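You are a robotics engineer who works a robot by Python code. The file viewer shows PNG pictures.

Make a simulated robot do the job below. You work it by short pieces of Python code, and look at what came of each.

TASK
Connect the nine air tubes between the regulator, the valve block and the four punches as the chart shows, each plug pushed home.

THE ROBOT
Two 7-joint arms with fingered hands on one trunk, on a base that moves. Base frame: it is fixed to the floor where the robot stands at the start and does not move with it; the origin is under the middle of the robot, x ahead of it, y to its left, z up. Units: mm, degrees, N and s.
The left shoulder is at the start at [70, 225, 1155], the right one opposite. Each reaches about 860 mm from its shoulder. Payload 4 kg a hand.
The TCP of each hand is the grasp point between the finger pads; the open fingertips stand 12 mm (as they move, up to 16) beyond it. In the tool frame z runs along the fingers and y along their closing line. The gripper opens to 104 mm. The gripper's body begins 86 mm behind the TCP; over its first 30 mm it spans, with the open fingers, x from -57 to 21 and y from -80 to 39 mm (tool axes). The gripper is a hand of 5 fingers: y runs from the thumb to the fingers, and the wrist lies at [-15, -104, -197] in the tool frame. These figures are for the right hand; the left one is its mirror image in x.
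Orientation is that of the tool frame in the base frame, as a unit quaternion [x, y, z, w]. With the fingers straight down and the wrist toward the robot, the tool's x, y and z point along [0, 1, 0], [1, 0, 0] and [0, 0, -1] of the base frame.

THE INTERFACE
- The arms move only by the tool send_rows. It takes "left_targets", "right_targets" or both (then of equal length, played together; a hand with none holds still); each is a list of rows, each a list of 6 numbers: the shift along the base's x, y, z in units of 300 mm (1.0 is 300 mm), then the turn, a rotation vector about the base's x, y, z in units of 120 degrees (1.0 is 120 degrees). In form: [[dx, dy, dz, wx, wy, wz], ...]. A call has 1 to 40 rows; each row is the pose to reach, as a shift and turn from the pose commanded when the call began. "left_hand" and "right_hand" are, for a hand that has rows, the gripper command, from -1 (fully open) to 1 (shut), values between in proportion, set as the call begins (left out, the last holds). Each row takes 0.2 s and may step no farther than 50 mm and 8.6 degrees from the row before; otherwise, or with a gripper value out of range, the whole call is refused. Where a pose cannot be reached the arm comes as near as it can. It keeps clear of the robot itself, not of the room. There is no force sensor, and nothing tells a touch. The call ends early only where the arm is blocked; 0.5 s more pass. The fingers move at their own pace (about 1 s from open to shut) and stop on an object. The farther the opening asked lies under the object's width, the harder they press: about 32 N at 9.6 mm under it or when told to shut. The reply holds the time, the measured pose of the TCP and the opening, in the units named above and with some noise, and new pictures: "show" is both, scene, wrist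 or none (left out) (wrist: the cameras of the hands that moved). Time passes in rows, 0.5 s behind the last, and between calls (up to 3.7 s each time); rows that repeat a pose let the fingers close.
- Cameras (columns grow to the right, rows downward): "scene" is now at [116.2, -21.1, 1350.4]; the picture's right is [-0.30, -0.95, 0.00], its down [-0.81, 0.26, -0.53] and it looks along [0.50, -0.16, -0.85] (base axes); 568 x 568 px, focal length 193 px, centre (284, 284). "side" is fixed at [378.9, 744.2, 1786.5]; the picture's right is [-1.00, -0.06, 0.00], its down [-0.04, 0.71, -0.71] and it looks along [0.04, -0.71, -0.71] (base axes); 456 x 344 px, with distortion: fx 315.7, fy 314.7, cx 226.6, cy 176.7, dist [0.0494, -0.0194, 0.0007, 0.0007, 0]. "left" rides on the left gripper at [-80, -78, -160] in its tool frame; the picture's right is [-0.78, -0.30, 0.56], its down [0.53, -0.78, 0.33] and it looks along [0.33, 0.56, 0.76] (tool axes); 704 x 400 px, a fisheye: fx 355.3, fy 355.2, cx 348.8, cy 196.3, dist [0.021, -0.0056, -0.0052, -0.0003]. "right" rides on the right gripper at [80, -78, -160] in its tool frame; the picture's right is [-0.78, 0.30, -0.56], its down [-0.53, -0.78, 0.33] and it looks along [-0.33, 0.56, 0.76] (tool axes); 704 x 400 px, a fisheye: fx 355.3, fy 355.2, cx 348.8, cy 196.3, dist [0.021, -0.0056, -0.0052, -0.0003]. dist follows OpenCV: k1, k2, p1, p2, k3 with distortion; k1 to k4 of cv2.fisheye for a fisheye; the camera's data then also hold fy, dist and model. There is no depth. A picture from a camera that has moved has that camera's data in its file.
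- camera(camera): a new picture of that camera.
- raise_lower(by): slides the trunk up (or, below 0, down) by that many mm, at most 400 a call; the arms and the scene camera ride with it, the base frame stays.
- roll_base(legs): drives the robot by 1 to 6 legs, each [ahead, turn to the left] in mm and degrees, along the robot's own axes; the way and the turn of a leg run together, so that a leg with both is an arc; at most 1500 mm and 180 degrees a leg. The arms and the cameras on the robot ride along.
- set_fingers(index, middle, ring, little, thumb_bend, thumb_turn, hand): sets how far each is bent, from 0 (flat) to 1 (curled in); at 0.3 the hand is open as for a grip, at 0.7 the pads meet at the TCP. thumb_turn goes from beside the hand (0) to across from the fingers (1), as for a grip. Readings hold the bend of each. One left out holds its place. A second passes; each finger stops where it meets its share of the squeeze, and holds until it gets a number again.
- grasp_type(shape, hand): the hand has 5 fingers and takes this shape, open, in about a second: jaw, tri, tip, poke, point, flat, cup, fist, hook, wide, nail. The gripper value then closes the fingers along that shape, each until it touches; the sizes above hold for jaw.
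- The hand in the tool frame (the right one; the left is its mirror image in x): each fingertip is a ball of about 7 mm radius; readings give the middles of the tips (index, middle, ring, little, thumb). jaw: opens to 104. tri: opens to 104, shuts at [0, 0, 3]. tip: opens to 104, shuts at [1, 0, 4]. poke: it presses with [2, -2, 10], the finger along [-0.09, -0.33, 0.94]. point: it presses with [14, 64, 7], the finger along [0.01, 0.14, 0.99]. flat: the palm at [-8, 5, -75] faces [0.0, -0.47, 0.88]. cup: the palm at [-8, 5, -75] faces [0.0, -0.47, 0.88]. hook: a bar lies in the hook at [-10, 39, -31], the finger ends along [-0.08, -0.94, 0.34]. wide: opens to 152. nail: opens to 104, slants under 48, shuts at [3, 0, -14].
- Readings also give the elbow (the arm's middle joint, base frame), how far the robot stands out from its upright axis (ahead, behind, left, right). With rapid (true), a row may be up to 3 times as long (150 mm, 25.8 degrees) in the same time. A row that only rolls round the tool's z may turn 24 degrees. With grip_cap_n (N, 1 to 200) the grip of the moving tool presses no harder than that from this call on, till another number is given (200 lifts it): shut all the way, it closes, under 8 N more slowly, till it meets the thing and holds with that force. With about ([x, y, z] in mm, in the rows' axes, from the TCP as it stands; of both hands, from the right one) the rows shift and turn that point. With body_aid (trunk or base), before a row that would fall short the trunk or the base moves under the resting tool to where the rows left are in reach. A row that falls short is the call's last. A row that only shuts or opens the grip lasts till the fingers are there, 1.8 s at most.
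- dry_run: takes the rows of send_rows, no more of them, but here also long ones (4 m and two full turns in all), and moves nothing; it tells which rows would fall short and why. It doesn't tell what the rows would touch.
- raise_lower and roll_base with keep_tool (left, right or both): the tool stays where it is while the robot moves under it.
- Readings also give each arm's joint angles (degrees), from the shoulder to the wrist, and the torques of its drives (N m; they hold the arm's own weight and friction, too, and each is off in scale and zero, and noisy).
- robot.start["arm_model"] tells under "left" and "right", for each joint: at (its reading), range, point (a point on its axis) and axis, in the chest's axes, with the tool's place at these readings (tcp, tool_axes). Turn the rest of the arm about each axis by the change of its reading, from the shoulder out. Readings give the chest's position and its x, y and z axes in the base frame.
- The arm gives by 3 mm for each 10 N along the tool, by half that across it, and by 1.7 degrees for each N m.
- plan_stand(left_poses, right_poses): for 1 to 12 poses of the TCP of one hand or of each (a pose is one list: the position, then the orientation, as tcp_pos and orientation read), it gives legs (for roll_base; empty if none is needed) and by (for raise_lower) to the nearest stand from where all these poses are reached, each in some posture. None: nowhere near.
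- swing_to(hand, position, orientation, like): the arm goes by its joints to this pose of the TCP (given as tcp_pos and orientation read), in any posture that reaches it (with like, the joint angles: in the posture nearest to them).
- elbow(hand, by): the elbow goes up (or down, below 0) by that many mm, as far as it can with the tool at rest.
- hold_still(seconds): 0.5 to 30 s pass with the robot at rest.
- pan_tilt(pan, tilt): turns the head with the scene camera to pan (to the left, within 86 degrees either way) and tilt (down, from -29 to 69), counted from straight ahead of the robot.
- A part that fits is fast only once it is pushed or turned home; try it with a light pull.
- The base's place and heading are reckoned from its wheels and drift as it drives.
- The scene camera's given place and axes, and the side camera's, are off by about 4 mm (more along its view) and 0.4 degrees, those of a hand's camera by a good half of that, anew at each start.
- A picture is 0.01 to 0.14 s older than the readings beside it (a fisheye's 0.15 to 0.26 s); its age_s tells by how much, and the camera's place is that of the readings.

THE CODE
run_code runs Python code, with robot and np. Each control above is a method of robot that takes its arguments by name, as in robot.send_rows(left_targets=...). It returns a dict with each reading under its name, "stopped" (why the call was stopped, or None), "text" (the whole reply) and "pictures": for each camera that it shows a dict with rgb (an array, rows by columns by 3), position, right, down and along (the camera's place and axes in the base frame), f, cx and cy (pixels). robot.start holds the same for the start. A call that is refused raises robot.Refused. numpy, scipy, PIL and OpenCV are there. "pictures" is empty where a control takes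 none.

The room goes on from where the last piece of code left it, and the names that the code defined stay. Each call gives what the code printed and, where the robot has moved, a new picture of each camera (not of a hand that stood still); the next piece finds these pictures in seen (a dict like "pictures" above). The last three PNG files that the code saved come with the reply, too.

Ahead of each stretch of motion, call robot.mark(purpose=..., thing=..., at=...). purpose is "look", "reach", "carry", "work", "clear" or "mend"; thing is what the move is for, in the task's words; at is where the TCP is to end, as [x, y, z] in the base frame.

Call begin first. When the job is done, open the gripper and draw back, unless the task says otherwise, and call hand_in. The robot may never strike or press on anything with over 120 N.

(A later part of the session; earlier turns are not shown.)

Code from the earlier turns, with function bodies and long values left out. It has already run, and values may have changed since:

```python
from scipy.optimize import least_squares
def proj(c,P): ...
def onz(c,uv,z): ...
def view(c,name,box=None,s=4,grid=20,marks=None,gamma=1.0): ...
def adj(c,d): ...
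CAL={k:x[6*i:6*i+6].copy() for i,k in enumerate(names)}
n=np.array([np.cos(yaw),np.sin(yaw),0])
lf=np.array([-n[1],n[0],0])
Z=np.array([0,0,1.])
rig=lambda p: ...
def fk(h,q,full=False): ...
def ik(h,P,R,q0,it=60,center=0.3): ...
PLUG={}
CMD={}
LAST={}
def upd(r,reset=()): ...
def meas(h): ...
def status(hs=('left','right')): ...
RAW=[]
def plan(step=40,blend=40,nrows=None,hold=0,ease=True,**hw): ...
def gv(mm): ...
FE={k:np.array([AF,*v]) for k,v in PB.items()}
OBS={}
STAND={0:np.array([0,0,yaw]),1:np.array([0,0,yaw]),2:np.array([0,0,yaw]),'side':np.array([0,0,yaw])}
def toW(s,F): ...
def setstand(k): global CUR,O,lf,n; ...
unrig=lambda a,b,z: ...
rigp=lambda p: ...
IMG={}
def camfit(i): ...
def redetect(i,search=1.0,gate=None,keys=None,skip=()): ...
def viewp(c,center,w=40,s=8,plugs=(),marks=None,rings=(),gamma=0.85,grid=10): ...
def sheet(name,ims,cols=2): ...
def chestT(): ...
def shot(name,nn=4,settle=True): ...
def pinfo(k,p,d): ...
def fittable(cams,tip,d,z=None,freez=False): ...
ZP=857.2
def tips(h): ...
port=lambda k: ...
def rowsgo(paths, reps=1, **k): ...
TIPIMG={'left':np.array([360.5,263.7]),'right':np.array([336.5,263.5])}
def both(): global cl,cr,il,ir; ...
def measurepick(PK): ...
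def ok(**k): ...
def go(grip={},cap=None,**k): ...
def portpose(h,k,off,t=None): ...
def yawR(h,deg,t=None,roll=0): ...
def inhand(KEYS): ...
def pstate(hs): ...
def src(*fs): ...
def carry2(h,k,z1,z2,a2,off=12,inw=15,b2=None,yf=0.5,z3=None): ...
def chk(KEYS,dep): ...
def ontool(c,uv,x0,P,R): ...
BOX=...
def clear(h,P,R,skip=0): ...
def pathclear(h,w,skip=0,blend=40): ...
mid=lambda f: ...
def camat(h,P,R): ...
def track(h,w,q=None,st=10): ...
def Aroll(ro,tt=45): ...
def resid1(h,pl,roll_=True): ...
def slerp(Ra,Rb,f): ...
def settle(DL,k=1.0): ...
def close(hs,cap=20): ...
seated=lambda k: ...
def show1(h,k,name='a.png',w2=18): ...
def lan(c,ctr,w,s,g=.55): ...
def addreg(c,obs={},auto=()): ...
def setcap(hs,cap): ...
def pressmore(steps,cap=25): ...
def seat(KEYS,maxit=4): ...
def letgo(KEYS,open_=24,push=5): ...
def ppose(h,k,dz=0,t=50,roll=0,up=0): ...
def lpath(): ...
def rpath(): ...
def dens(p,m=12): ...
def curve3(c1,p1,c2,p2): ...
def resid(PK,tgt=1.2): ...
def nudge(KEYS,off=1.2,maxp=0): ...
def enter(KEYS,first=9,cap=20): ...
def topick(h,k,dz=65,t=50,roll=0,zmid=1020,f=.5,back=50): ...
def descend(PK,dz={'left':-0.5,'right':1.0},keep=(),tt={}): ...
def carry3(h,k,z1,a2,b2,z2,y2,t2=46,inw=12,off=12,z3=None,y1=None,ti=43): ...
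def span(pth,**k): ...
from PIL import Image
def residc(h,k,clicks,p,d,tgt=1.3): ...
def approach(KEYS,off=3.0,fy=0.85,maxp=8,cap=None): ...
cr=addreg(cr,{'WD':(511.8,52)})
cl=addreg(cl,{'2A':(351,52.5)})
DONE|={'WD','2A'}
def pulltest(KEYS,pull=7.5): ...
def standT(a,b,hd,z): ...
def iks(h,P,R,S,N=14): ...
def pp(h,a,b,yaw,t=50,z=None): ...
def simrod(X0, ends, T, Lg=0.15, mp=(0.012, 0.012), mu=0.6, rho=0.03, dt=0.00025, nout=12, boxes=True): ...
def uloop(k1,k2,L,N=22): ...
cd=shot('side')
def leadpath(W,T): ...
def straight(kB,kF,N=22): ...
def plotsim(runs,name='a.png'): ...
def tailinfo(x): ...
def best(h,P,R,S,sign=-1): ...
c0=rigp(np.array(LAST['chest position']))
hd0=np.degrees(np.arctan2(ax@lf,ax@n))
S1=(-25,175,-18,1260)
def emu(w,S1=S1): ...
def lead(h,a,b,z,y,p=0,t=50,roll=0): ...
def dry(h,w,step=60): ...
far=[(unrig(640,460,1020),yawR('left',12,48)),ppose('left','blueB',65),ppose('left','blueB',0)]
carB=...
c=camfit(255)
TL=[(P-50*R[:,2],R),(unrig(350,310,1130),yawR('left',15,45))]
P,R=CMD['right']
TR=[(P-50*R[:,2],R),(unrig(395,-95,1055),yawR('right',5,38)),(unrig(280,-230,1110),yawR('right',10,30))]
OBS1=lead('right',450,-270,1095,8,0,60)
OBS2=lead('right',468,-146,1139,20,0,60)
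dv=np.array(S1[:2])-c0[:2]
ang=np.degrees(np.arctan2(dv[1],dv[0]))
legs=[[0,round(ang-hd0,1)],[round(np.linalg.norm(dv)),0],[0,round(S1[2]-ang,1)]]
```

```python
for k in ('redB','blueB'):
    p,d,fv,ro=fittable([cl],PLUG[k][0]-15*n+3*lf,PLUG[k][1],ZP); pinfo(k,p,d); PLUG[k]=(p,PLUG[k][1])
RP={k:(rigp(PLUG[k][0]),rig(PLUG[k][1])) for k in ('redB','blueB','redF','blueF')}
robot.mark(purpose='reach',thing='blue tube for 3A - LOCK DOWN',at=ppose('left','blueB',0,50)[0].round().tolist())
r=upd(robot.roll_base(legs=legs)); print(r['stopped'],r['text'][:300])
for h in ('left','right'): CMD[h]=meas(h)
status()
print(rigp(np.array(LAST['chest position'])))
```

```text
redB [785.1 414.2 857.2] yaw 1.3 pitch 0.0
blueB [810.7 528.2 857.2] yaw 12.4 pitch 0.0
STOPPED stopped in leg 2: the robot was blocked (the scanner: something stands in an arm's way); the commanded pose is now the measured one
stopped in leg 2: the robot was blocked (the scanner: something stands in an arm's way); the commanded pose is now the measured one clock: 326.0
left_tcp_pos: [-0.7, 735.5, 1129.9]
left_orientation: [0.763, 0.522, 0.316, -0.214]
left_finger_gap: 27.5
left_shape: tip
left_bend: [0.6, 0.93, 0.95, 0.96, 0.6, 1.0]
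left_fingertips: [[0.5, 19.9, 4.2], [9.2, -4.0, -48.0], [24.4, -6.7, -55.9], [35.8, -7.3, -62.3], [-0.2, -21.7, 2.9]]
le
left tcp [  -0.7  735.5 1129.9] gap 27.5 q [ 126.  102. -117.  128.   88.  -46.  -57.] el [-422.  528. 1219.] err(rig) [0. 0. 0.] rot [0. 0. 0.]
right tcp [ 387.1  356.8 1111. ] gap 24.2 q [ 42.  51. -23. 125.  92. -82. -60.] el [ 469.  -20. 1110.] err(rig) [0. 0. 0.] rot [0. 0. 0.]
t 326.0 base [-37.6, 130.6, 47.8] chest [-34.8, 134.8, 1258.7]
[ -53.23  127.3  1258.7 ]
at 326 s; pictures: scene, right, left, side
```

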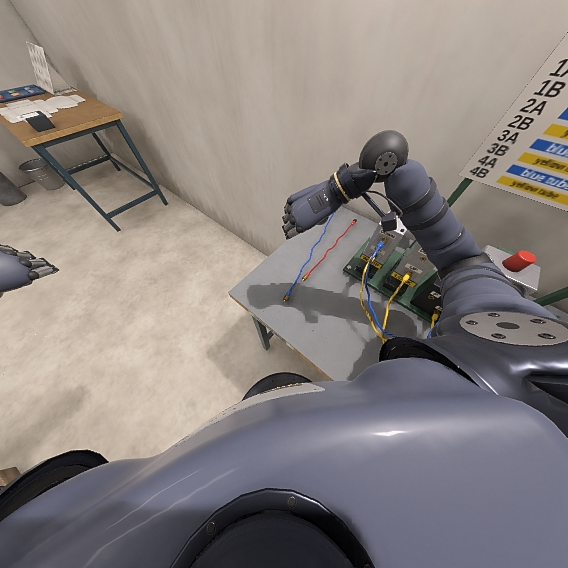

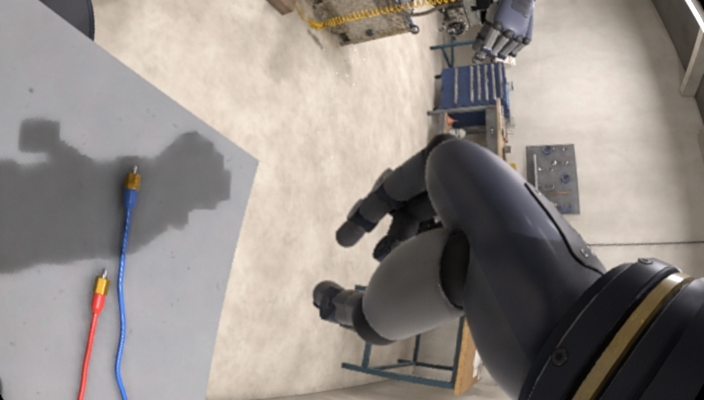

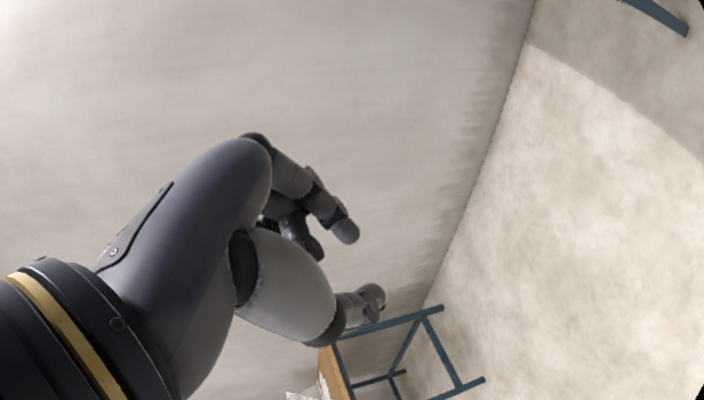

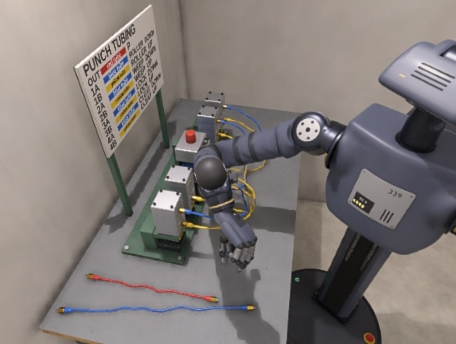

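```python
BOX['knob']=((535,580),(-32,6),(1100,1155)); BOX['chart']=((735,760),(-330,330),(1165,1600))
def armclear(h,q,S):
    c,Rc=standT(*S); P,Rt,pts,ax=fk(h,np.array(q,float),True); pts=np.array([rigp(c+Rc@p) for p in pts]); best=(1e9,)
    for i,j,r in ((1,3,58),(3,6,48)):
        X=np.linspace(pts[i],pts[j],12)
        for k,b in BOX.items():
            b=np.array(b); dd=np.linalg.norm(np.maximum(0,np.maximum(b[:,0]-X,X-b[:,1])),axis=1).min()-r
            if dd<best[0]: best=(round(dd),k,i)
    return best,clear(h,c+Rc@P,Rc@Rt),pts[3].round()
c1=rigp(np.array(LAST['chest position'])); ax=np.array(LAST['chest axes'][0]); hd1=np.degrees(np.arctan2(ax@lf,ax@n)); print(c1,hd1)
qR=np.array(LAST['right_joint angles']); print(armclear('right',qR,(c1[0],c1[1],hd1,c1[2])))
c,Rc=chestT(); P,R=meas('right')
for q0 in (qR+[25,0,-35,0,0,0,0],qR+[40,0,-55,0,0,0,0]):
    q,e,mg,pts=ik('right',Rc.T@(P-c),Rc.T@R,q0,12); print(q.round(),e)
    for hd in (57,40,25,10,-5,-18): print('  ',hd,armclear('right',q,(-25,175,hd,1259)))
for hd in (10,-18): print(armclear('left',LAST['left_joint angles'],(-25,175,hd,1259)))
```

```text
[ -53.23  127.3  1258.7 ] 56.681690709384974
((-6, 'reg', 1), (171.2, 'WEEP', (80, -78, -160)), array([ 469.,   54., 1112.]))
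[ 59.  65. -48. 125. 101. -64. -62.] 6.383877381445755e-13
   57 ((16, 'knob', 1), (150.4, 'WEEP', (80, -78, -160)), array([ 523.,   70., 1191.]))
   40 ((35, 'knob', 1), (78.4, 'WEEP', (0, -32, -25)), array([ 468.,  -86., 1191.]))
   25 ((85, 'knob', 3), (47.7, 'WEEP', (0, -20, 3)), array([ 384., -205., 1191.]))
   10 ((103, 'knob', 3), (61.3, 'LOCK', (0, -20, 3)), array([ 271., -297., 1191.]))
   -5 ((165, 'gauge', 3), (83.0, 'gauge', (0, -20, 3)), array([ 139., -358., 1191.]))
   -18 ((232, 'ROLL', 3), (146.2, 'gauge', (0, 20, 3)), array([  15., -381., 1191.]))
[ 74.  68. -65. 125. 105. -57. -64.] 3.6319046459333286e-13
   57 ((34, 'knob', 1), (150.4, 'WEEP', (80, -78, -160)), array([ 527.,   61., 1229.]))
   40 ((57, 'knob', 3), (78.4, 'WEEP', (0, -32, -25)), array([ 469.,  -96., 1229.]))
   25 ((92, 'knob', 3), (47.7, 'WEEP', (0, -20, 3)), array([ 382., -214., 1229.]))
   10 ((103, 'knob', 3), (61.3, 'LOCK', (0, -20, 3)), array([ 268., -307., 1229.]))
   -5 ((165, 'gauge', 3), (83.0, 'gauge', (0, -20, 3)), array([ 133., -366., 1229.]))
   -18 ((232, 'ROLL', 3), (146.2, 'gauge', (0, 20, 3)), array([   7., -388., 1229.]))
((353, 'table', 3), (273.7, 'table', (0, 20, 3)), array([ -89.,  723., 1220.]))
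((199, 'WEEP', 3), (71.1, 'WEEP', (3, 47, -30)), array([ 175.,  689., 1220.]))
at 326 s; pictures: none, as the robot has not moved
```

```python
q=qR.copy()
for j in range(9):
    print(q.round(),armclear('right',q,(c1[0],c1[1],hd1,c1[2]))[::2])
    q,e,mg,pts=ik('right',Rc.T@(P-c),Rc.T@R,q+[5,0,-6,0,0,0,0],6)
cd=shot('side'); view(cd,'a.png',(160,110,260,210),10,grid=10)
```

```text
[ 42.  51. -23. 125.  92. -82. -60.] ((-6, 'reg', 1), array([ 469.,   54., 1112.]))
[ 43.  54. -26. 125.  94. -79. -60.] ((-9, 'reg', 1), array([ 474.,   46., 1123.]))
[ 46.  56. -29. 125.  95. -76. -60.] ((-7, 'reg', 1), array([ 479.,   40., 1136.]))
[ 48.  58. -33. 125.  97. -73. -60.] ((-1, 'reg', 1), array([ 484.,   34., 1149.]))
[ 51.  60. -37. 125.  98. -70. -61.] ((-5, 'knob', 1), array([ 488.,   29., 1163.]))
[ 54.  62. -42. 125.  99. -68. -61.] ((-6, 'knob', 1), array([ 491.,   24., 1176.]))
[ 58.  64. -46. 125. 101. -65. -62.] ((-3, 'knob', 1), array([ 493.,   20., 1188.]))
[ 62.  66. -51. 125. 102. -63. -62.] ((3, 'knob', 1), array([ 495.,   16., 1200.]))
[ 66.  67. -56. 125. 103. -61. -63.] ((10, 'knob', 1), array([ 497.,   14., 1211.]))
at 326 s; pictures: a.png
```

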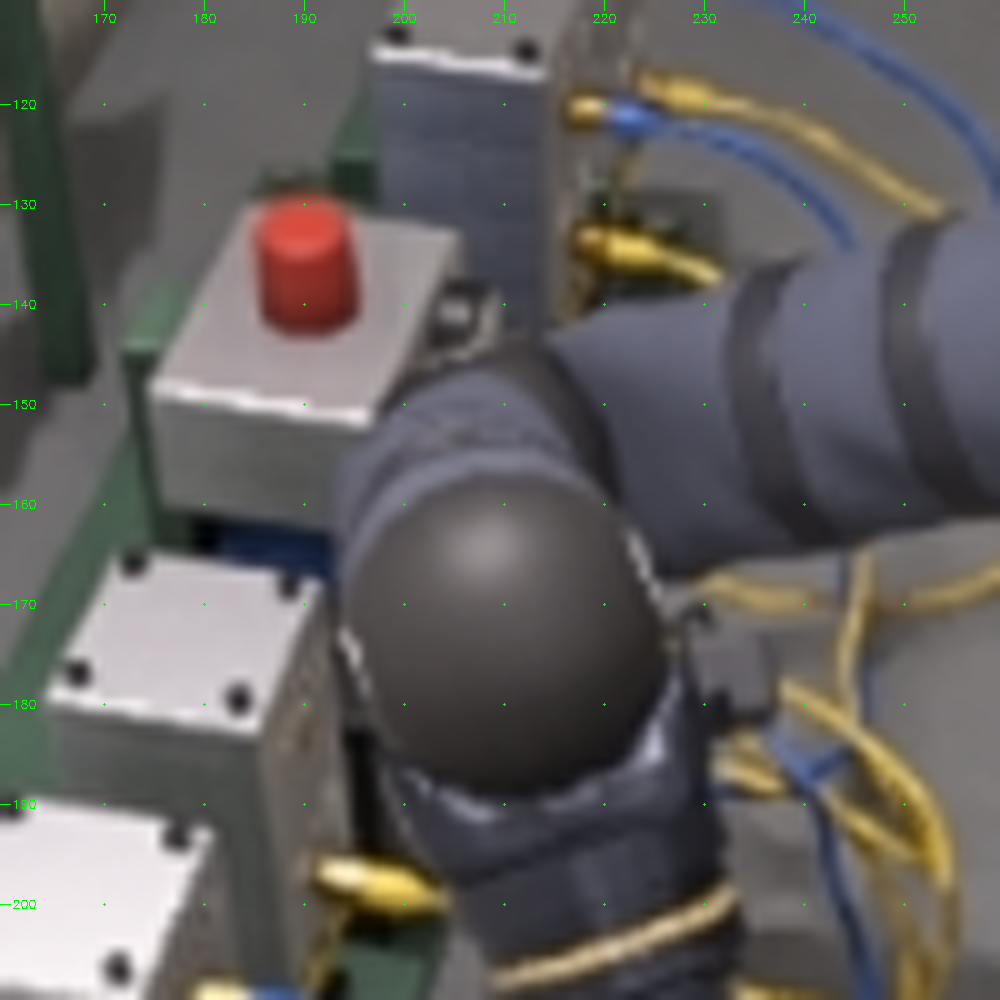

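```python
for hd in (57,45,35,25,10,-5,-18): print(hd,armclear('right',qR,(-25,175,hd,1369)))
robot.mark(purpose='mend',thing='right elbow clear of the regulator',at=(meas('right')[0]+110*Z).round().tolist())
r=upd(robot.raise_lower(by=110)); print(r['stopped'])
robot.mark(purpose='reach',thing='blue tube for 3A - LOCK DOWN',at=ppose('left','blueB',0,50)[0].round().tolist())
r=upd(robot.roll_base(legs=[[55,0],[0,-75]])); print(r['stopped'])
for h in ('left','right'): CMD[h]=meas(h)
status(); print(rigp(np.array(LAST['chest position'])))
```

```text
57 ((67, 'knob', 1), (236.1, 'WEEP', (80, -78, -160)), array([ 498.,  105., 1222.]))
45 ((34, 'knob', 1), (167.7, 'WEEP', (0, -20, 3)), array([ 472.,   -2., 1222.]))
35 ((75, 'knob', 1), (130.4, 'WEEP', (0, -20, 3)), array([ 433.,  -86., 1222.]))
25 ((129, 'knob', 3), (125.3, 'WEEP', (0, -20, 3)), array([ 381., -161., 1222.]))
10 ((182, 'knob', 3), (114.7, 'knob', (0, -20, 3)), array([ 280., -255., 1222.]))
-5 ((235, 'knob', 3), (130.5, 'knob', (0, -20, 3)), array([ 158., -319., 1222.]))
-18 ((305, 'ROLL', 3), (185.1, 'gauge', (0, 20, 3)), array([  42., -348., 1222.]))
None
None
left tcp [ 589.3  310.5 1240.8] gap 27.5 q [ 126.  102. -117.  128.   88.  -46.  -57.] el [ 272.  655. 1330.] err(rig) [0. 0. 0.] rot [0. 0. 0.]
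right tcp [ 334.1 -167.8 1221.3] gap 24.2 q [ 42.  51. -23. 125.  92. -82. -60.] el [  -0. -351. 1220.] err(rig) [0. 0. 0.] rot [0. 0. 0.]
t 332.2 base [2.0, 175.0, -26.0] chest [2.5, 176.6, 1367.5]
[ -22.86  174.37 1367.5 ]
at 332 s; pictures: scene, right, left, side
```

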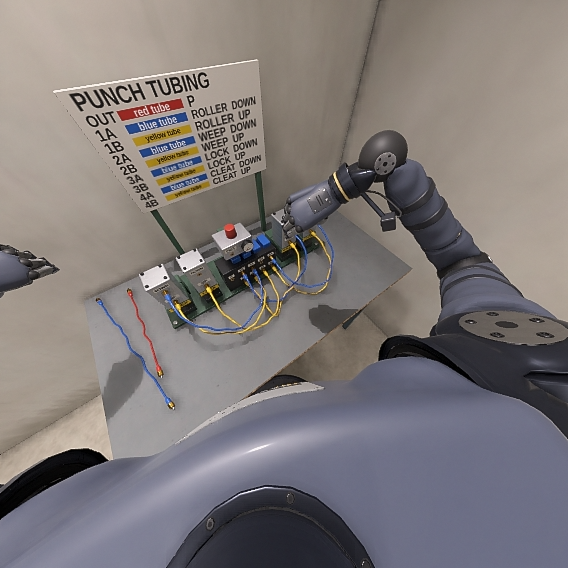

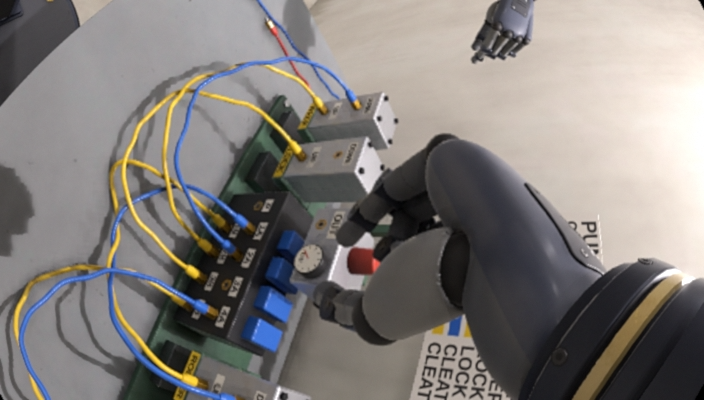

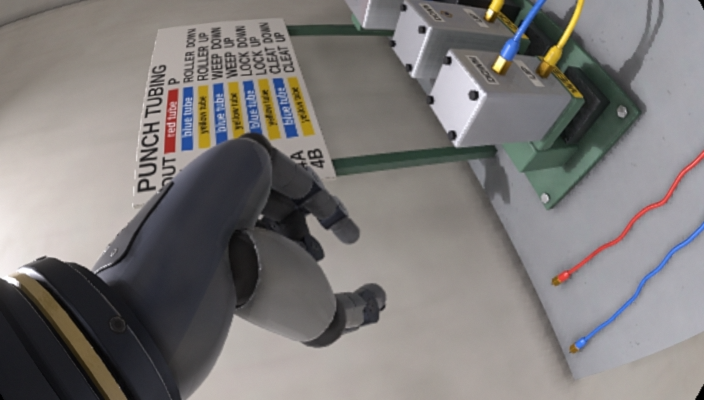

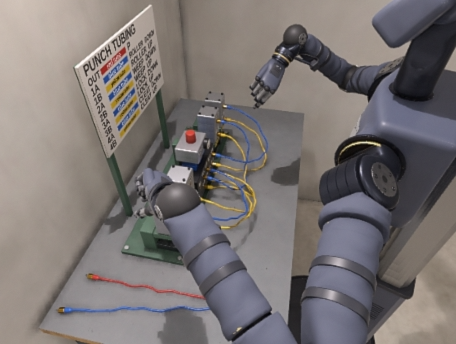

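```python
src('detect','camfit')
STAND[3]=STAND[2].copy(); setstand(3)
cs=shot('scene'); cl=shot('left'); cr=shot('right')
print(list(FE))
ims=[]
for c in (cs,cl,cr):
    uv=proj(c,[toW(STAND[3],FE[k])[0] for k in FE if k not in DONE])
    ims.append(view(c,None,{'scene':(120,200,340,340),'left':(370,0,660,220),'right':(190,70,420,320)}[c['name']],4,marks=uv))
sheet('a.png',ims,2)
```

```text
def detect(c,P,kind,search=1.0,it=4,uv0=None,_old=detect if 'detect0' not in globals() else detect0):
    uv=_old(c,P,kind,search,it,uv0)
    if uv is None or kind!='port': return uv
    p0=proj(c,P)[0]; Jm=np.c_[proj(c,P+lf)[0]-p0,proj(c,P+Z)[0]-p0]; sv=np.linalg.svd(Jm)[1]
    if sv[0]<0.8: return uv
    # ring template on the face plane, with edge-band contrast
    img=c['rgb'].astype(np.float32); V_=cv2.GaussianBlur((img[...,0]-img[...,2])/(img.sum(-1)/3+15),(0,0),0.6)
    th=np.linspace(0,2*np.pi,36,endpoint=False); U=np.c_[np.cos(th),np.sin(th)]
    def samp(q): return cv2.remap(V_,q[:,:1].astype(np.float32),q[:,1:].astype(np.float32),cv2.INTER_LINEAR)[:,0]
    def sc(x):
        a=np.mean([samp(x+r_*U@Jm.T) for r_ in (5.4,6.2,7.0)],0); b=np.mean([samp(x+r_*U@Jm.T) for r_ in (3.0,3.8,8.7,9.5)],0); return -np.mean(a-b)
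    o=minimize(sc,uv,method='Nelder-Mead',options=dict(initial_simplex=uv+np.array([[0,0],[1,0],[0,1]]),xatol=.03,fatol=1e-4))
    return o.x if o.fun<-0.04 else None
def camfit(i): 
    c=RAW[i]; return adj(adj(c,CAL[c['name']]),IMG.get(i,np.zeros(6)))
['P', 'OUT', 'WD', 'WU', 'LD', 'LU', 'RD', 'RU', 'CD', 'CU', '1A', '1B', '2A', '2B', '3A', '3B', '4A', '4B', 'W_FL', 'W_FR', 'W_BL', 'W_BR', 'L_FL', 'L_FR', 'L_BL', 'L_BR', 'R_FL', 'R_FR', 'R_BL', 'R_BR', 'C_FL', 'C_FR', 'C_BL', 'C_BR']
at 332 s; pictures: none, as the robot has not moved
```

```python
print([i.shape for i in ims])
for im,nm_ in zip(ims,('a.png','b.png','c.png')): Image.fromarray(im).save(nm_)
```

```text
[(560, 880, 3), (880, 1160, 3), (1000, 920, 3)]
at 332 s; pictures: a.png, b.png, c.png
```

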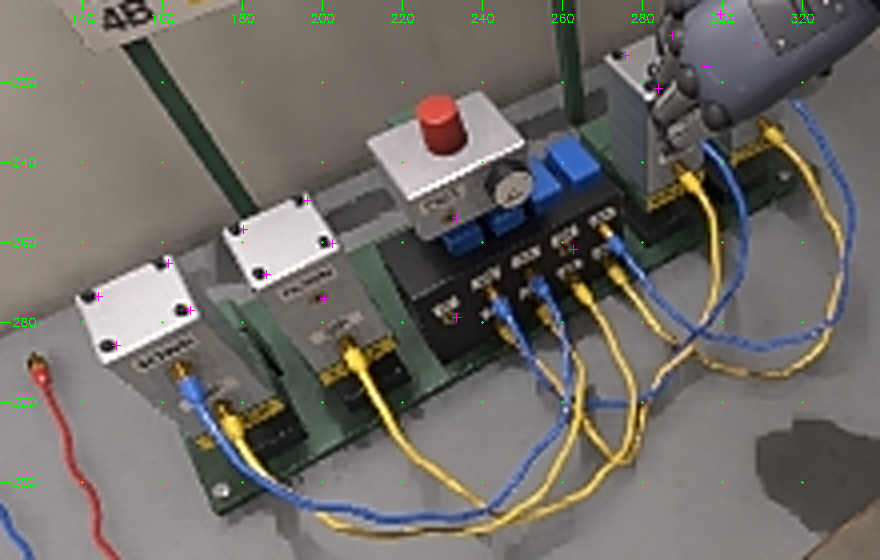

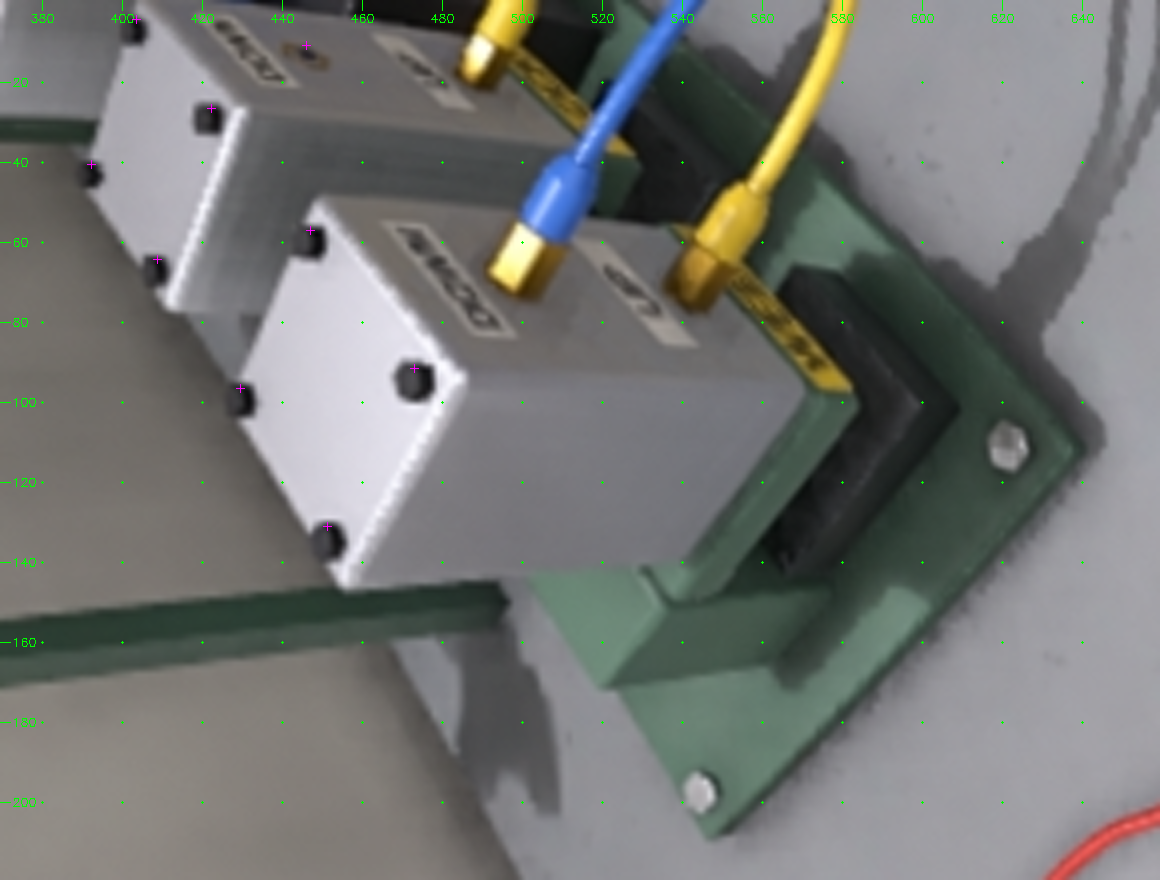

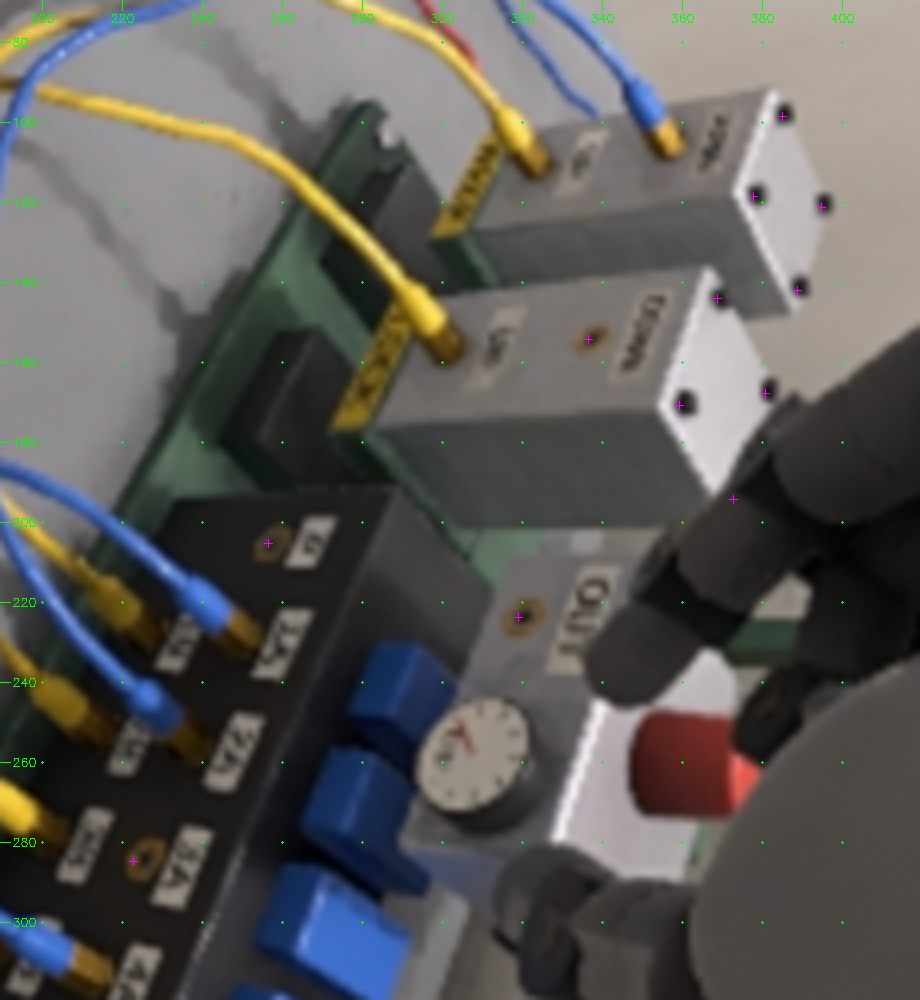

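```python
W_=[k for k in FE if k[:2] in('W_','L_')]
redetect(cl['idx'],1.6,6,W_); redetect(cr['idx'],1.3,6,[k for k in W_ if k!='L_BR']+['P','OUT','LD','3A']); redetect(cs['idx'],1.3,4,W_+['OUT','LD'])
def fitstand(ids,k):
    def res(x):
        r=[]
        for j,i in enumerate(ids):
            c=adj(adj(RAW[i],CAL[RAW[i]['name']]),x[3+6*j:9+6*j]); ks=list(OBS[i])
            r.append(((proj(c,toW(x[:3]/[1,1,500],[FE[q] for q in ks]))-np.array([OBS[i][q] for q in ks]))/.35).ravel()); r.append(x[3+6*j:9+6*j]/np.array([.6,.6,.6,.1,.1,.1]))
        return np.concatenate(r)
    o=least_squares(res,np.r_[STAND[k]*[1,1,500],np.zeros(6*len(ids))],loss='soft_l1'); print(STAND[k]*[1,1,57.3],o.x[:3]*[1,1,57.3/500]); STAND[k]=o.x[:3]/[1,1,500]; setstand(k)
    for j,i in enumerate(ids):
        IMG[i]=o.x[3+6*j:9+6*j]; ks=list(OBS[i]); print(i,IMG[i].round(2),dict(zip(ks,np.linalg.norm(proj(camfit(i),toW(STAND[k],[FE[q] for q in ks]))-np.array([OBS[i][q] for q in ks]),axis=1).round(1).tolist())))
ST3=[cl['idx'],cr['idx'],cs['idx']]; fitstand(ST3,3)
cl=camfit(cl['idx']); cr=camfit(cr['idx']); cs=camfit(cs['idx'])
for k,(p,d) in RP.items(): PLUG[k]=(unrig(*p),d[0]*n+d[1]*lf)
for k in ('redB','blueB'):
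    p,d,fv,ro=fittable([cl],*PLUG[k],ZP); pinfo(k,p,d); PLUG[k]=(p,d)
sheet('a.png',[viewp(cl,PLUG[k][0]-22*PLUG[k][1],24,12,[PLUG[k]]) for k in ('redB','blueB')])
print(rigp(np.array(LAST['chest position'])))
```

```text
[-1.93  0.79 -8.91] [ 1.3  -1.94 -8.38]
279 [ 0.43 -0.03  0.09 -0.01 -0.14 -0.03] {'W_FL': 0.9, 'W_FR': 1.9, 'W_BR': 0.2, 'L_FL': 0.4, 'L_BL': 1.6}
280 [ 0.06 -0.03  0.16  0.01  0.02  0.02] {'W_FL': 0.1, 'W_FR': 0.1, 'W_BL': 0.3, 'W_BR': 0.1, 'L_FL': 2.5, 'P': 0.8, 'OUT': 0.3, 'LD': 0.3, '3A': 0.4}
278 [ 0.2   0.1   0.16  0.04 -0.22  0.03] {'W_FL': 0.2, 'W_FR': 0.1, 'W_BL': 0.4, 'W_BR': 1.0, 'L_FL': 0.2, 'L_BR': 0.4, 'OUT': 0.3, 'LD': 0.2}
redB [785.4 413.3 857.2] yaw -0.3 pitch 0.0
blueB [810.8 528.1 857.2] yaw 12.5 pitch 0.0
[ -24.82  176.81 1367.5 ]
at 332 s; pictures: a.png
```

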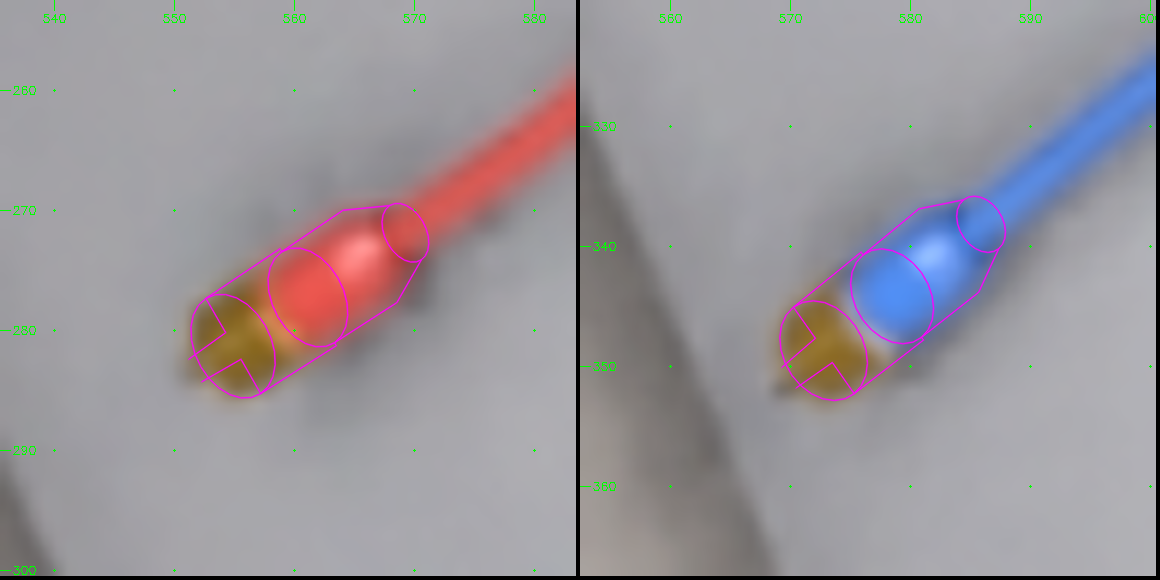

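```python
B2=[(782,522,857,12,0),(745,495,955,2,12),(600,405,1105,-20,30),(440,255,1135,-48,30),(345,60,1060,-58,18),(325,-110,988,-42,3),(420,-95,965,-10,0),(476,-89,950,0,0)]
R1=[(756,413,857,0,0),(715,408,940,-3,10),(570,380,1050,-25,25),(410,290,1080,-55,25),(310,130,1020,-62,12),(300,-20,975,-45,2),(410,35,965,-10,0),(476,44,941,0,0)]
runs=[]
for W,kk in ((B2,('blueB','blueF')),(R1,('redB','redF'))):
    for mp in (.006,.016):
        X0=straight(*kk,N=22 if kk[0]=='blueB' else 16); o,M=simrod(X0,leadpath(W,6),6.4,Lg=.135,mp=(mp,mp),nout=14); runs.append(o); print(tailinfo(o[-1]),np.linalg.norm(M[:,:2],axis=1).round())
plotsim(runs)
DZ=115; up=lambda w:[(P+DZ*Z,R) for P,R in w]
OBS1=lead('right',450,-270,1095,8,0,60); OBS2=lead('right',468,-146,1139,20,0,60)
far=[(unrig(670,470,1030),yawR('left',10,48)),ppose('left','blueB',65)]
carB=[lead('left',*w) for w in B2[1:6]]+[lead('left',420,-95,965,-10,0,43),portpose('left','3A',12,42)]
print(dry('left',up(far+[ppose('left','blueB',0)])),'|',dry('left',up(far+[ppose('left','blueB',0)]+carB[:4])),'|',dry('right',up([OBS1])))
```

```text
([254.0, 336.0, 857.0], 98, 0) [ 7.  8.  9.  9.  8.  8.  9. 10.  8.  8.  9.  8.  8.  8.]
([271.0, 360.0, 857.0], 101, 0) [ 6.  7.  9.  9.  8.  8.  8. 10.  8.  6.  8.  8.  8.  8.]
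([255.0, 314.0, 857.0], 108, 0) [7. 7. 8. 7. 6. 6. 4. 2. 8. 8. 8. 8. 7. 7.]
([313.0, 327.0, 857.0], 86, 0) [6. 7. 7. 6. 4. 4. 5. 3. 7. 9. 8. 7. 6. 6.]
every row is in reach | every row is in reach | every row is in reach
at 332 s; pictures: scene, side, a.png
```

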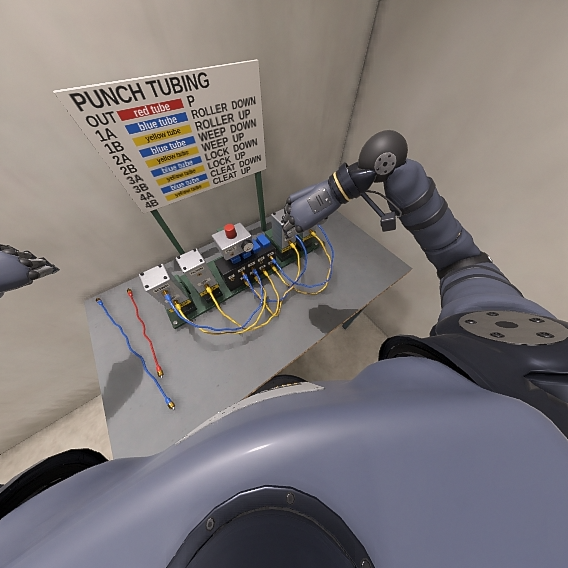

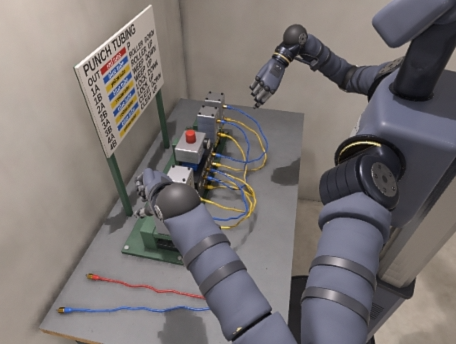

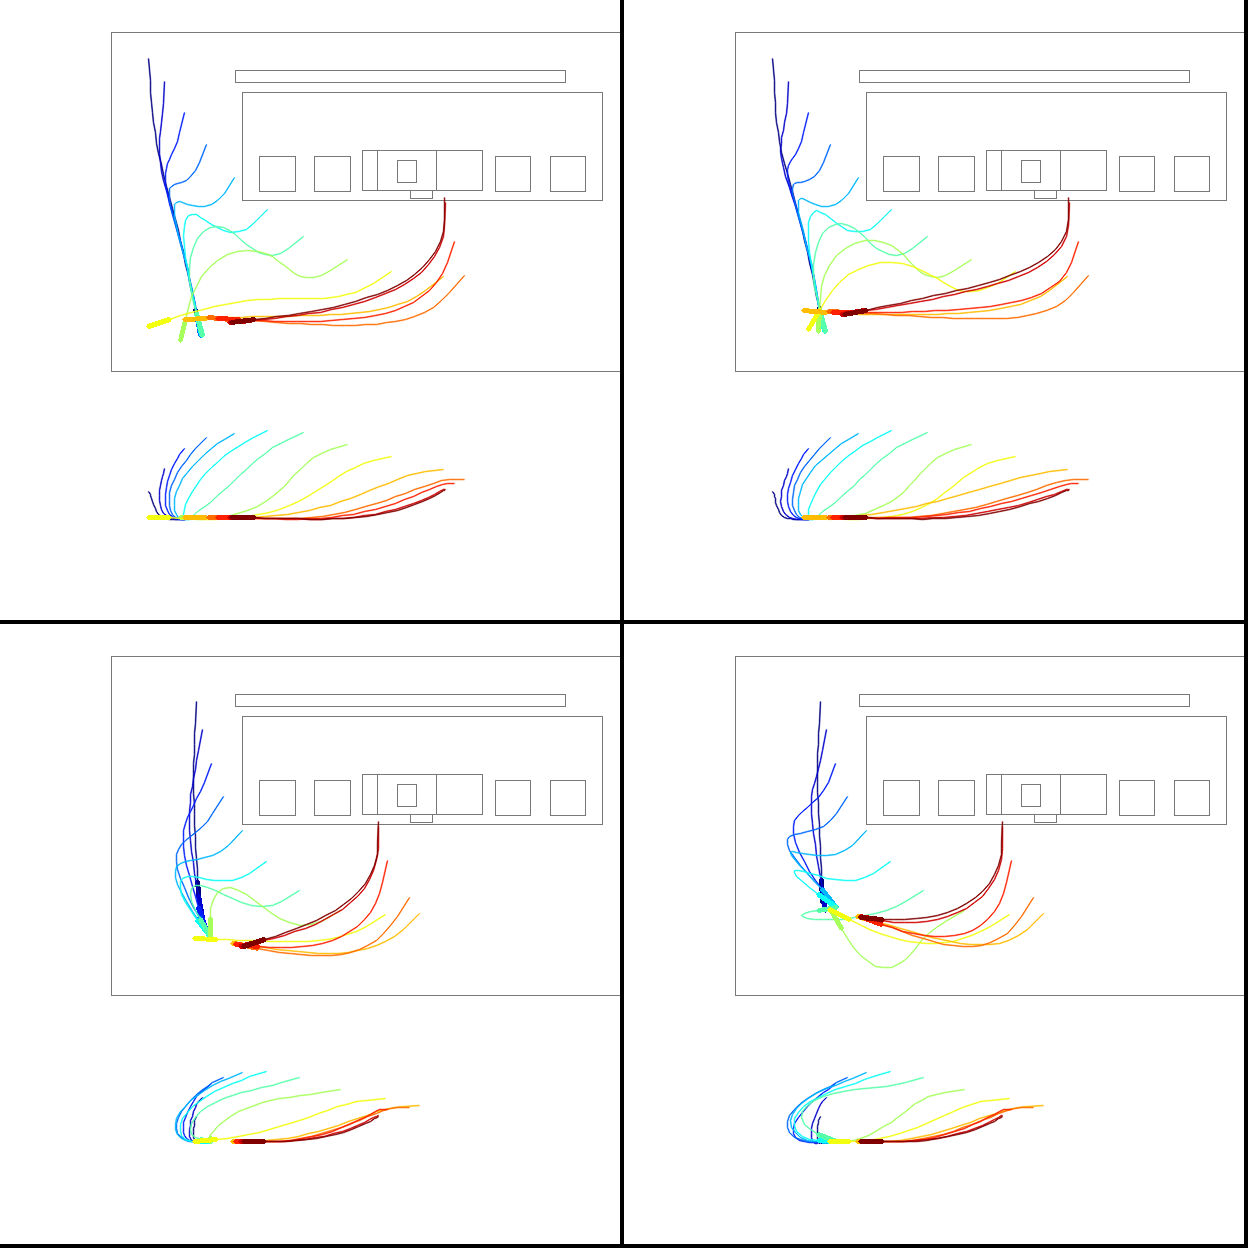

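```python
pth={'left':up(far),'right':up([OBS1])}
print(pathclear('left',pth['left']),pathclear('right',pth['right']))
robot.mark(purpose='reach',thing='blue tube for 3A - LOCK DOWN',at=ppose('left','blueB',0,50)[0].round().tolist())
go(step=36,**pth)
c1=rigp(np.array(LAST['chest position'])); ax=np.array(LAST['chest axes'][0]); hd1=np.degrees(np.arctan2(ax@lf,ax@n))
chk_=[armclear(h,LAST[h+'_joint angles'],(c1[0],c1[1],hd1,c1[2]-DZ)) for h in ('left','right')]; print(chk_)
assert all(c[0][0]>25 and c[1][0]>25 for c in chk_)
r=upd(robot.raise_lower(by=-DZ)); print(r['stopped'])
for h in CMD: CMD[h]=(CMD[h][0]-DZ*Z,CMD[h][1])
status()
PK={'left':'blueB'}; measurepick(PK)
```

```text
((55.5, 'wall', (0, 20, 3)), 0.98) ((124.8, 'CLEAT', (0, -20, 3)), 0.96)
left tcp [ 849.6  398.3 1037.4] gap 27.5 q [  56.   64.  -74.   53.  149.  -26. -136.] el [ 413.  545. 1283.] err(rig) [ 1.2 -0.7 -1.9] rot [-0.3 -0.1  0. ]
right tcp [ 405.2 -334.2 1209.9] gap 24.2 q [  31.   48.   -7.   93.  105.  -76. -122.] el [ -22. -332. 1188.] err(rig) [ 1.  -0.5 -1.8] rot [-0. -0. -0.]
t 335.8 base [2.0, 175.0, -26.0] chest [2.9, 176.0, 1370.2]
[((134, 'table', 3), (51.6, 'wall', (0, 20, 3)), array([ 329.,  602., 1170.])), ((155, 'CLEAT', 3), (57.4, 'CLEAT', (0, -20, 3)), array([  27., -331., 1074.]))]
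None
left tcp [848.9 399.2 923.1] gap 27.5 q [  57.   64.  -76.   54.  149.  -26. -136.] el [ 415.  544. 1171.] err(rig) [ 0.4  0.1 -1.2] rot [-0.2  0.  -0.1]
right tcp [ 404.7 -332.2 1094.4] gap 24.2 q [  31.   48.   -7.   93.  105.  -76. -122.] el [ -19. -335. 1073.] err(rig) [ 0.2  1.4 -2.2] rot [-0. -0. -0.]
t 337.8 base [2.0, 175.0, -26.0] chest [1.7, 174.5, 1254.2]
281 left no ports
282 right no ports
[5.3 2.2 0. ] 62 blueB [816.1 530.3 857.2] yaw 12.0 pitch 0.0
at 338 s; pictures: scene, right, left, side, a.png
```

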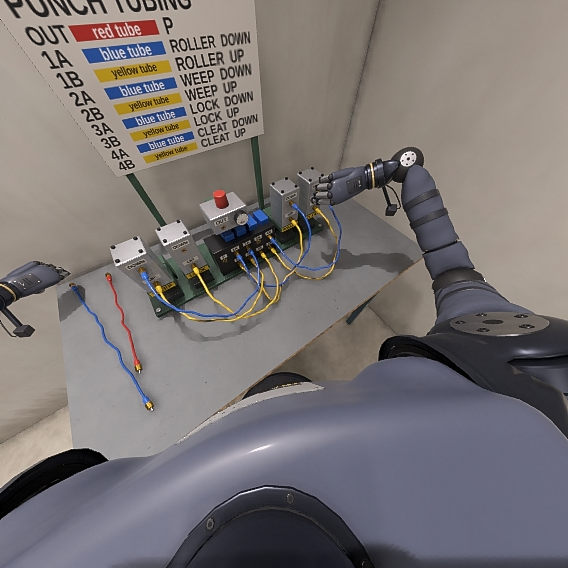

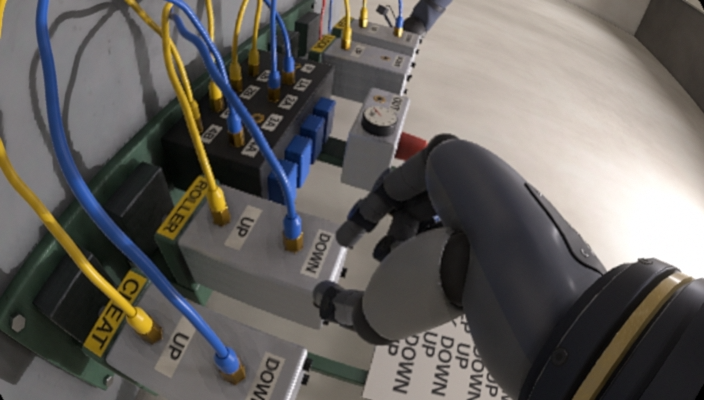

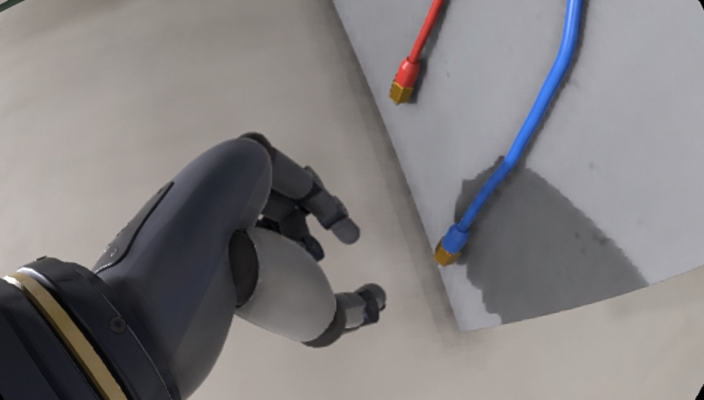

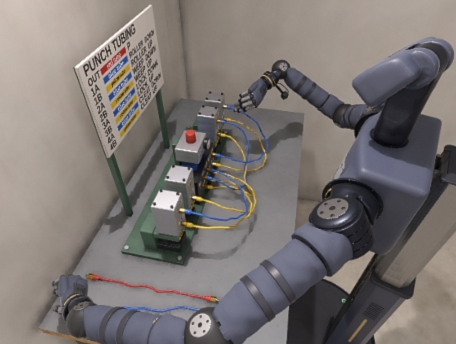

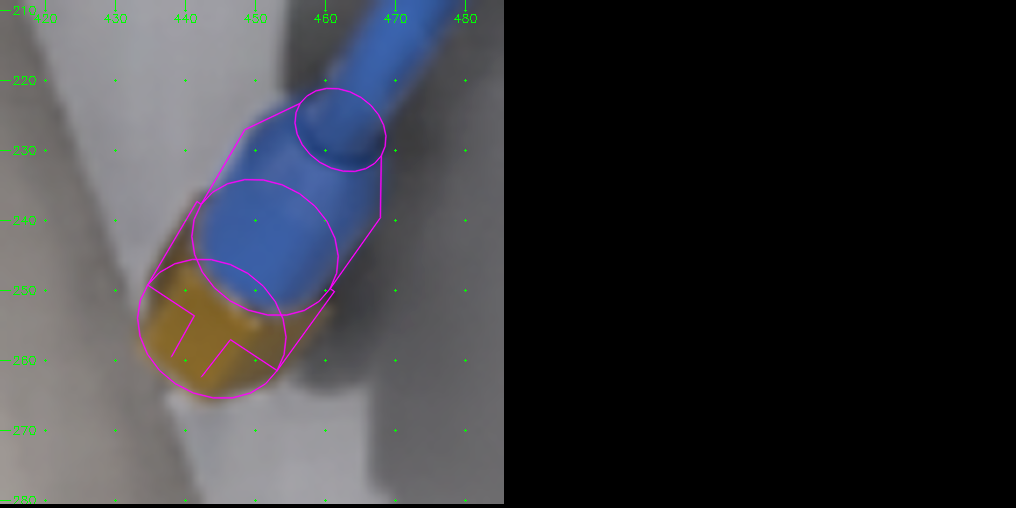

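```python
cl_far=cl
p,d,fv,ro=fittable([cl],*PLUG['redB'],ZP); pinfo('redB',p,d)
descend(PK,dz={'left':0.5})
DL=resid(PK,1.0)
print({h:rig(DL[h]).round(1) for h in DL})
```

```text
redB [790.4 413.3 857.2] yaw -0.4 pitch 0.0
left tcp [852.9 398.8 860.7] gap 27.5 q [  45.   53.  -53.   39.  140.  -33. -143.] el [ 416.  506. 1113.] err(rig) [-0.8 -2.2  0.9] rot [-0.2  0.   0. ]
t 339.5 base [2.0, 175.0, -26.0] chest [2.5, 175.0, 1253.4]
283 left no ports
284 right no ports
left plug moved [1.4 1.2 0.4] to go: along 0.4 y 0.6 up -1.6
{'left': array([ 0.5, -0.5, -0.6])}
at 339 s; pictures: scene, left, side, a.png
```

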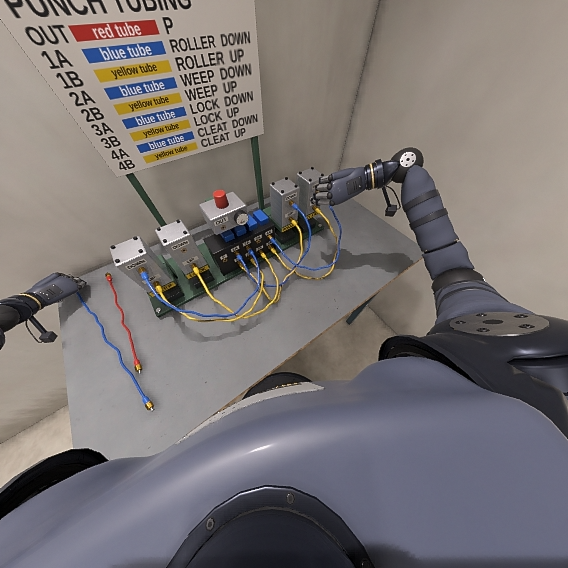

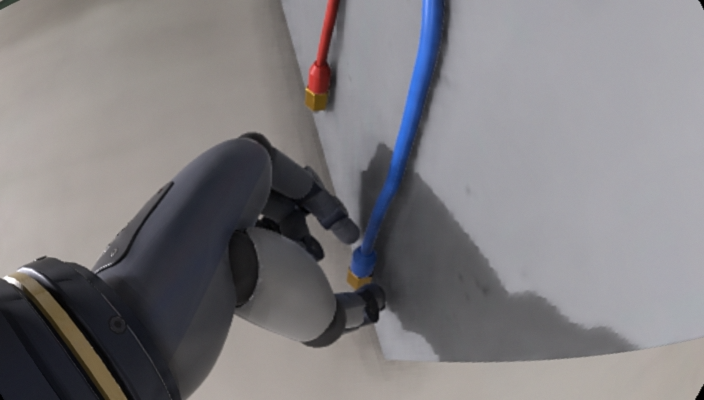

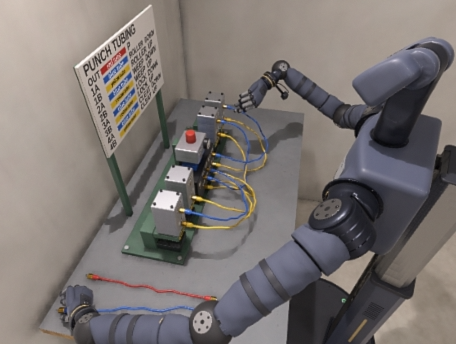

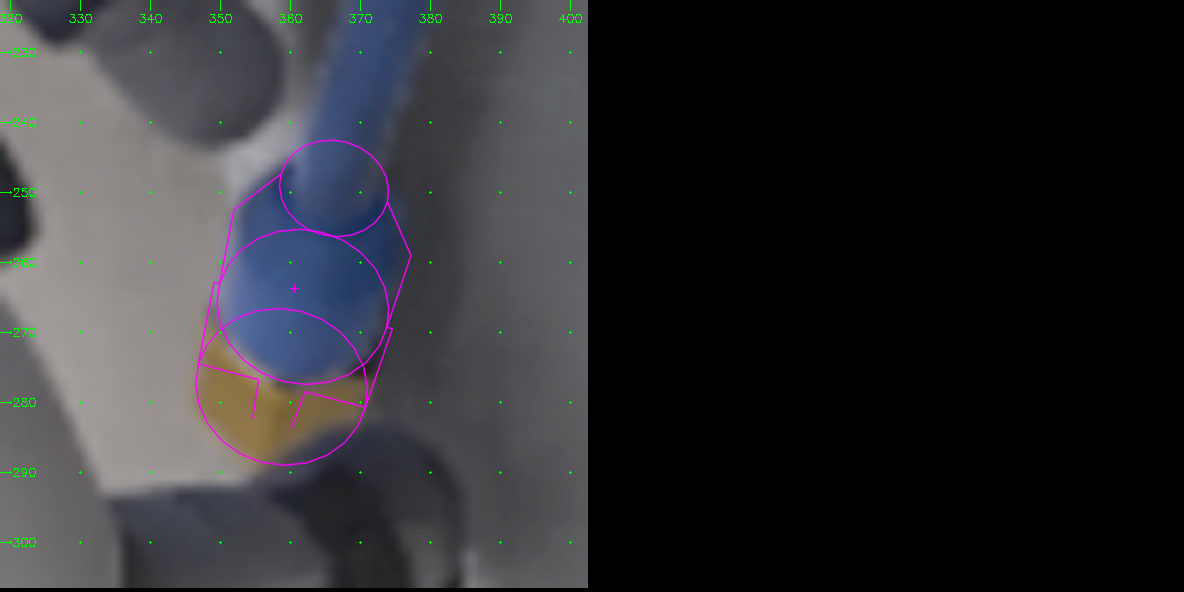

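```python
h='left'; P,R=CMD[h]; P=P+DL[h]-0.3*Z
rowsgo({h:[(P,R)]*3},grip_cap_n=16,left_hand=gv(5))
cl=shot('left'); print(LAST['left_fingertips'][::4]); sheet('a.png',[viewp(cl,TIPIMG[h],36,8,marks=[TIPIMG[h]],gamma=.7)])
B2=[(787,524,857,12,0),(755,500,945,3,10),(600,405,1105,-20,30),(440,255,1135,-48,30),(345,60,1060,-56,18),(330,-105,990,-38,3)]
carB=[lead('left',*w) for w in B2[1:]]+[lead('left',420,-93,966,-8,0,44),portpose('left','3A',12,42)]
print(ok(step=30,left=carB),pathclear('left',carB,skip=3),len(plan(step=30,left=carB)['left_targets']))
tr=track('left',carB,st=60); print(tr.round())
```

```text
left tcp [854.8 398.3 859.6] gap 12.6 q [  45.   53.  -53.   38.  140.  -33. -144.] el [ 414.  502. 1112.] err(rig) [ 0.6 -1.9  0.7] rot [-0.3  0.  -0.2]
t 340.5 base [2.0, 175.0, -26.0] chest [2.4, 174.9, 1253.6]
[[-0.9, 11.2, 2.5], [0.9, -13.1, 1.6]]
Traceback (most recent call last):
  File "code233", line 6, in <module>
    print(ok(step=30,left=carB),pathclear('left',carB,skip=3),len(plan(step=30,left=carB)['left_targets']))
          ~~^^^^^^^^^^^^^^^^^^^
  File "code66", line 3, in ok
    t=robot.dry_run(**plan(**k))['text']; return t.startswith('every row is in reach'),t.split('\n')[0]
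                      ~~~~^^^^^
  File "code10", line 34, in plan
    if N>40: raise ValueError(f'too long {N}')
             ^^^^^^^^^^^^^^^^^^^^^^^^^^^^^^^^^
ValueError: too long 42
at 340 s; pictures: scene, left, side, a.png
```

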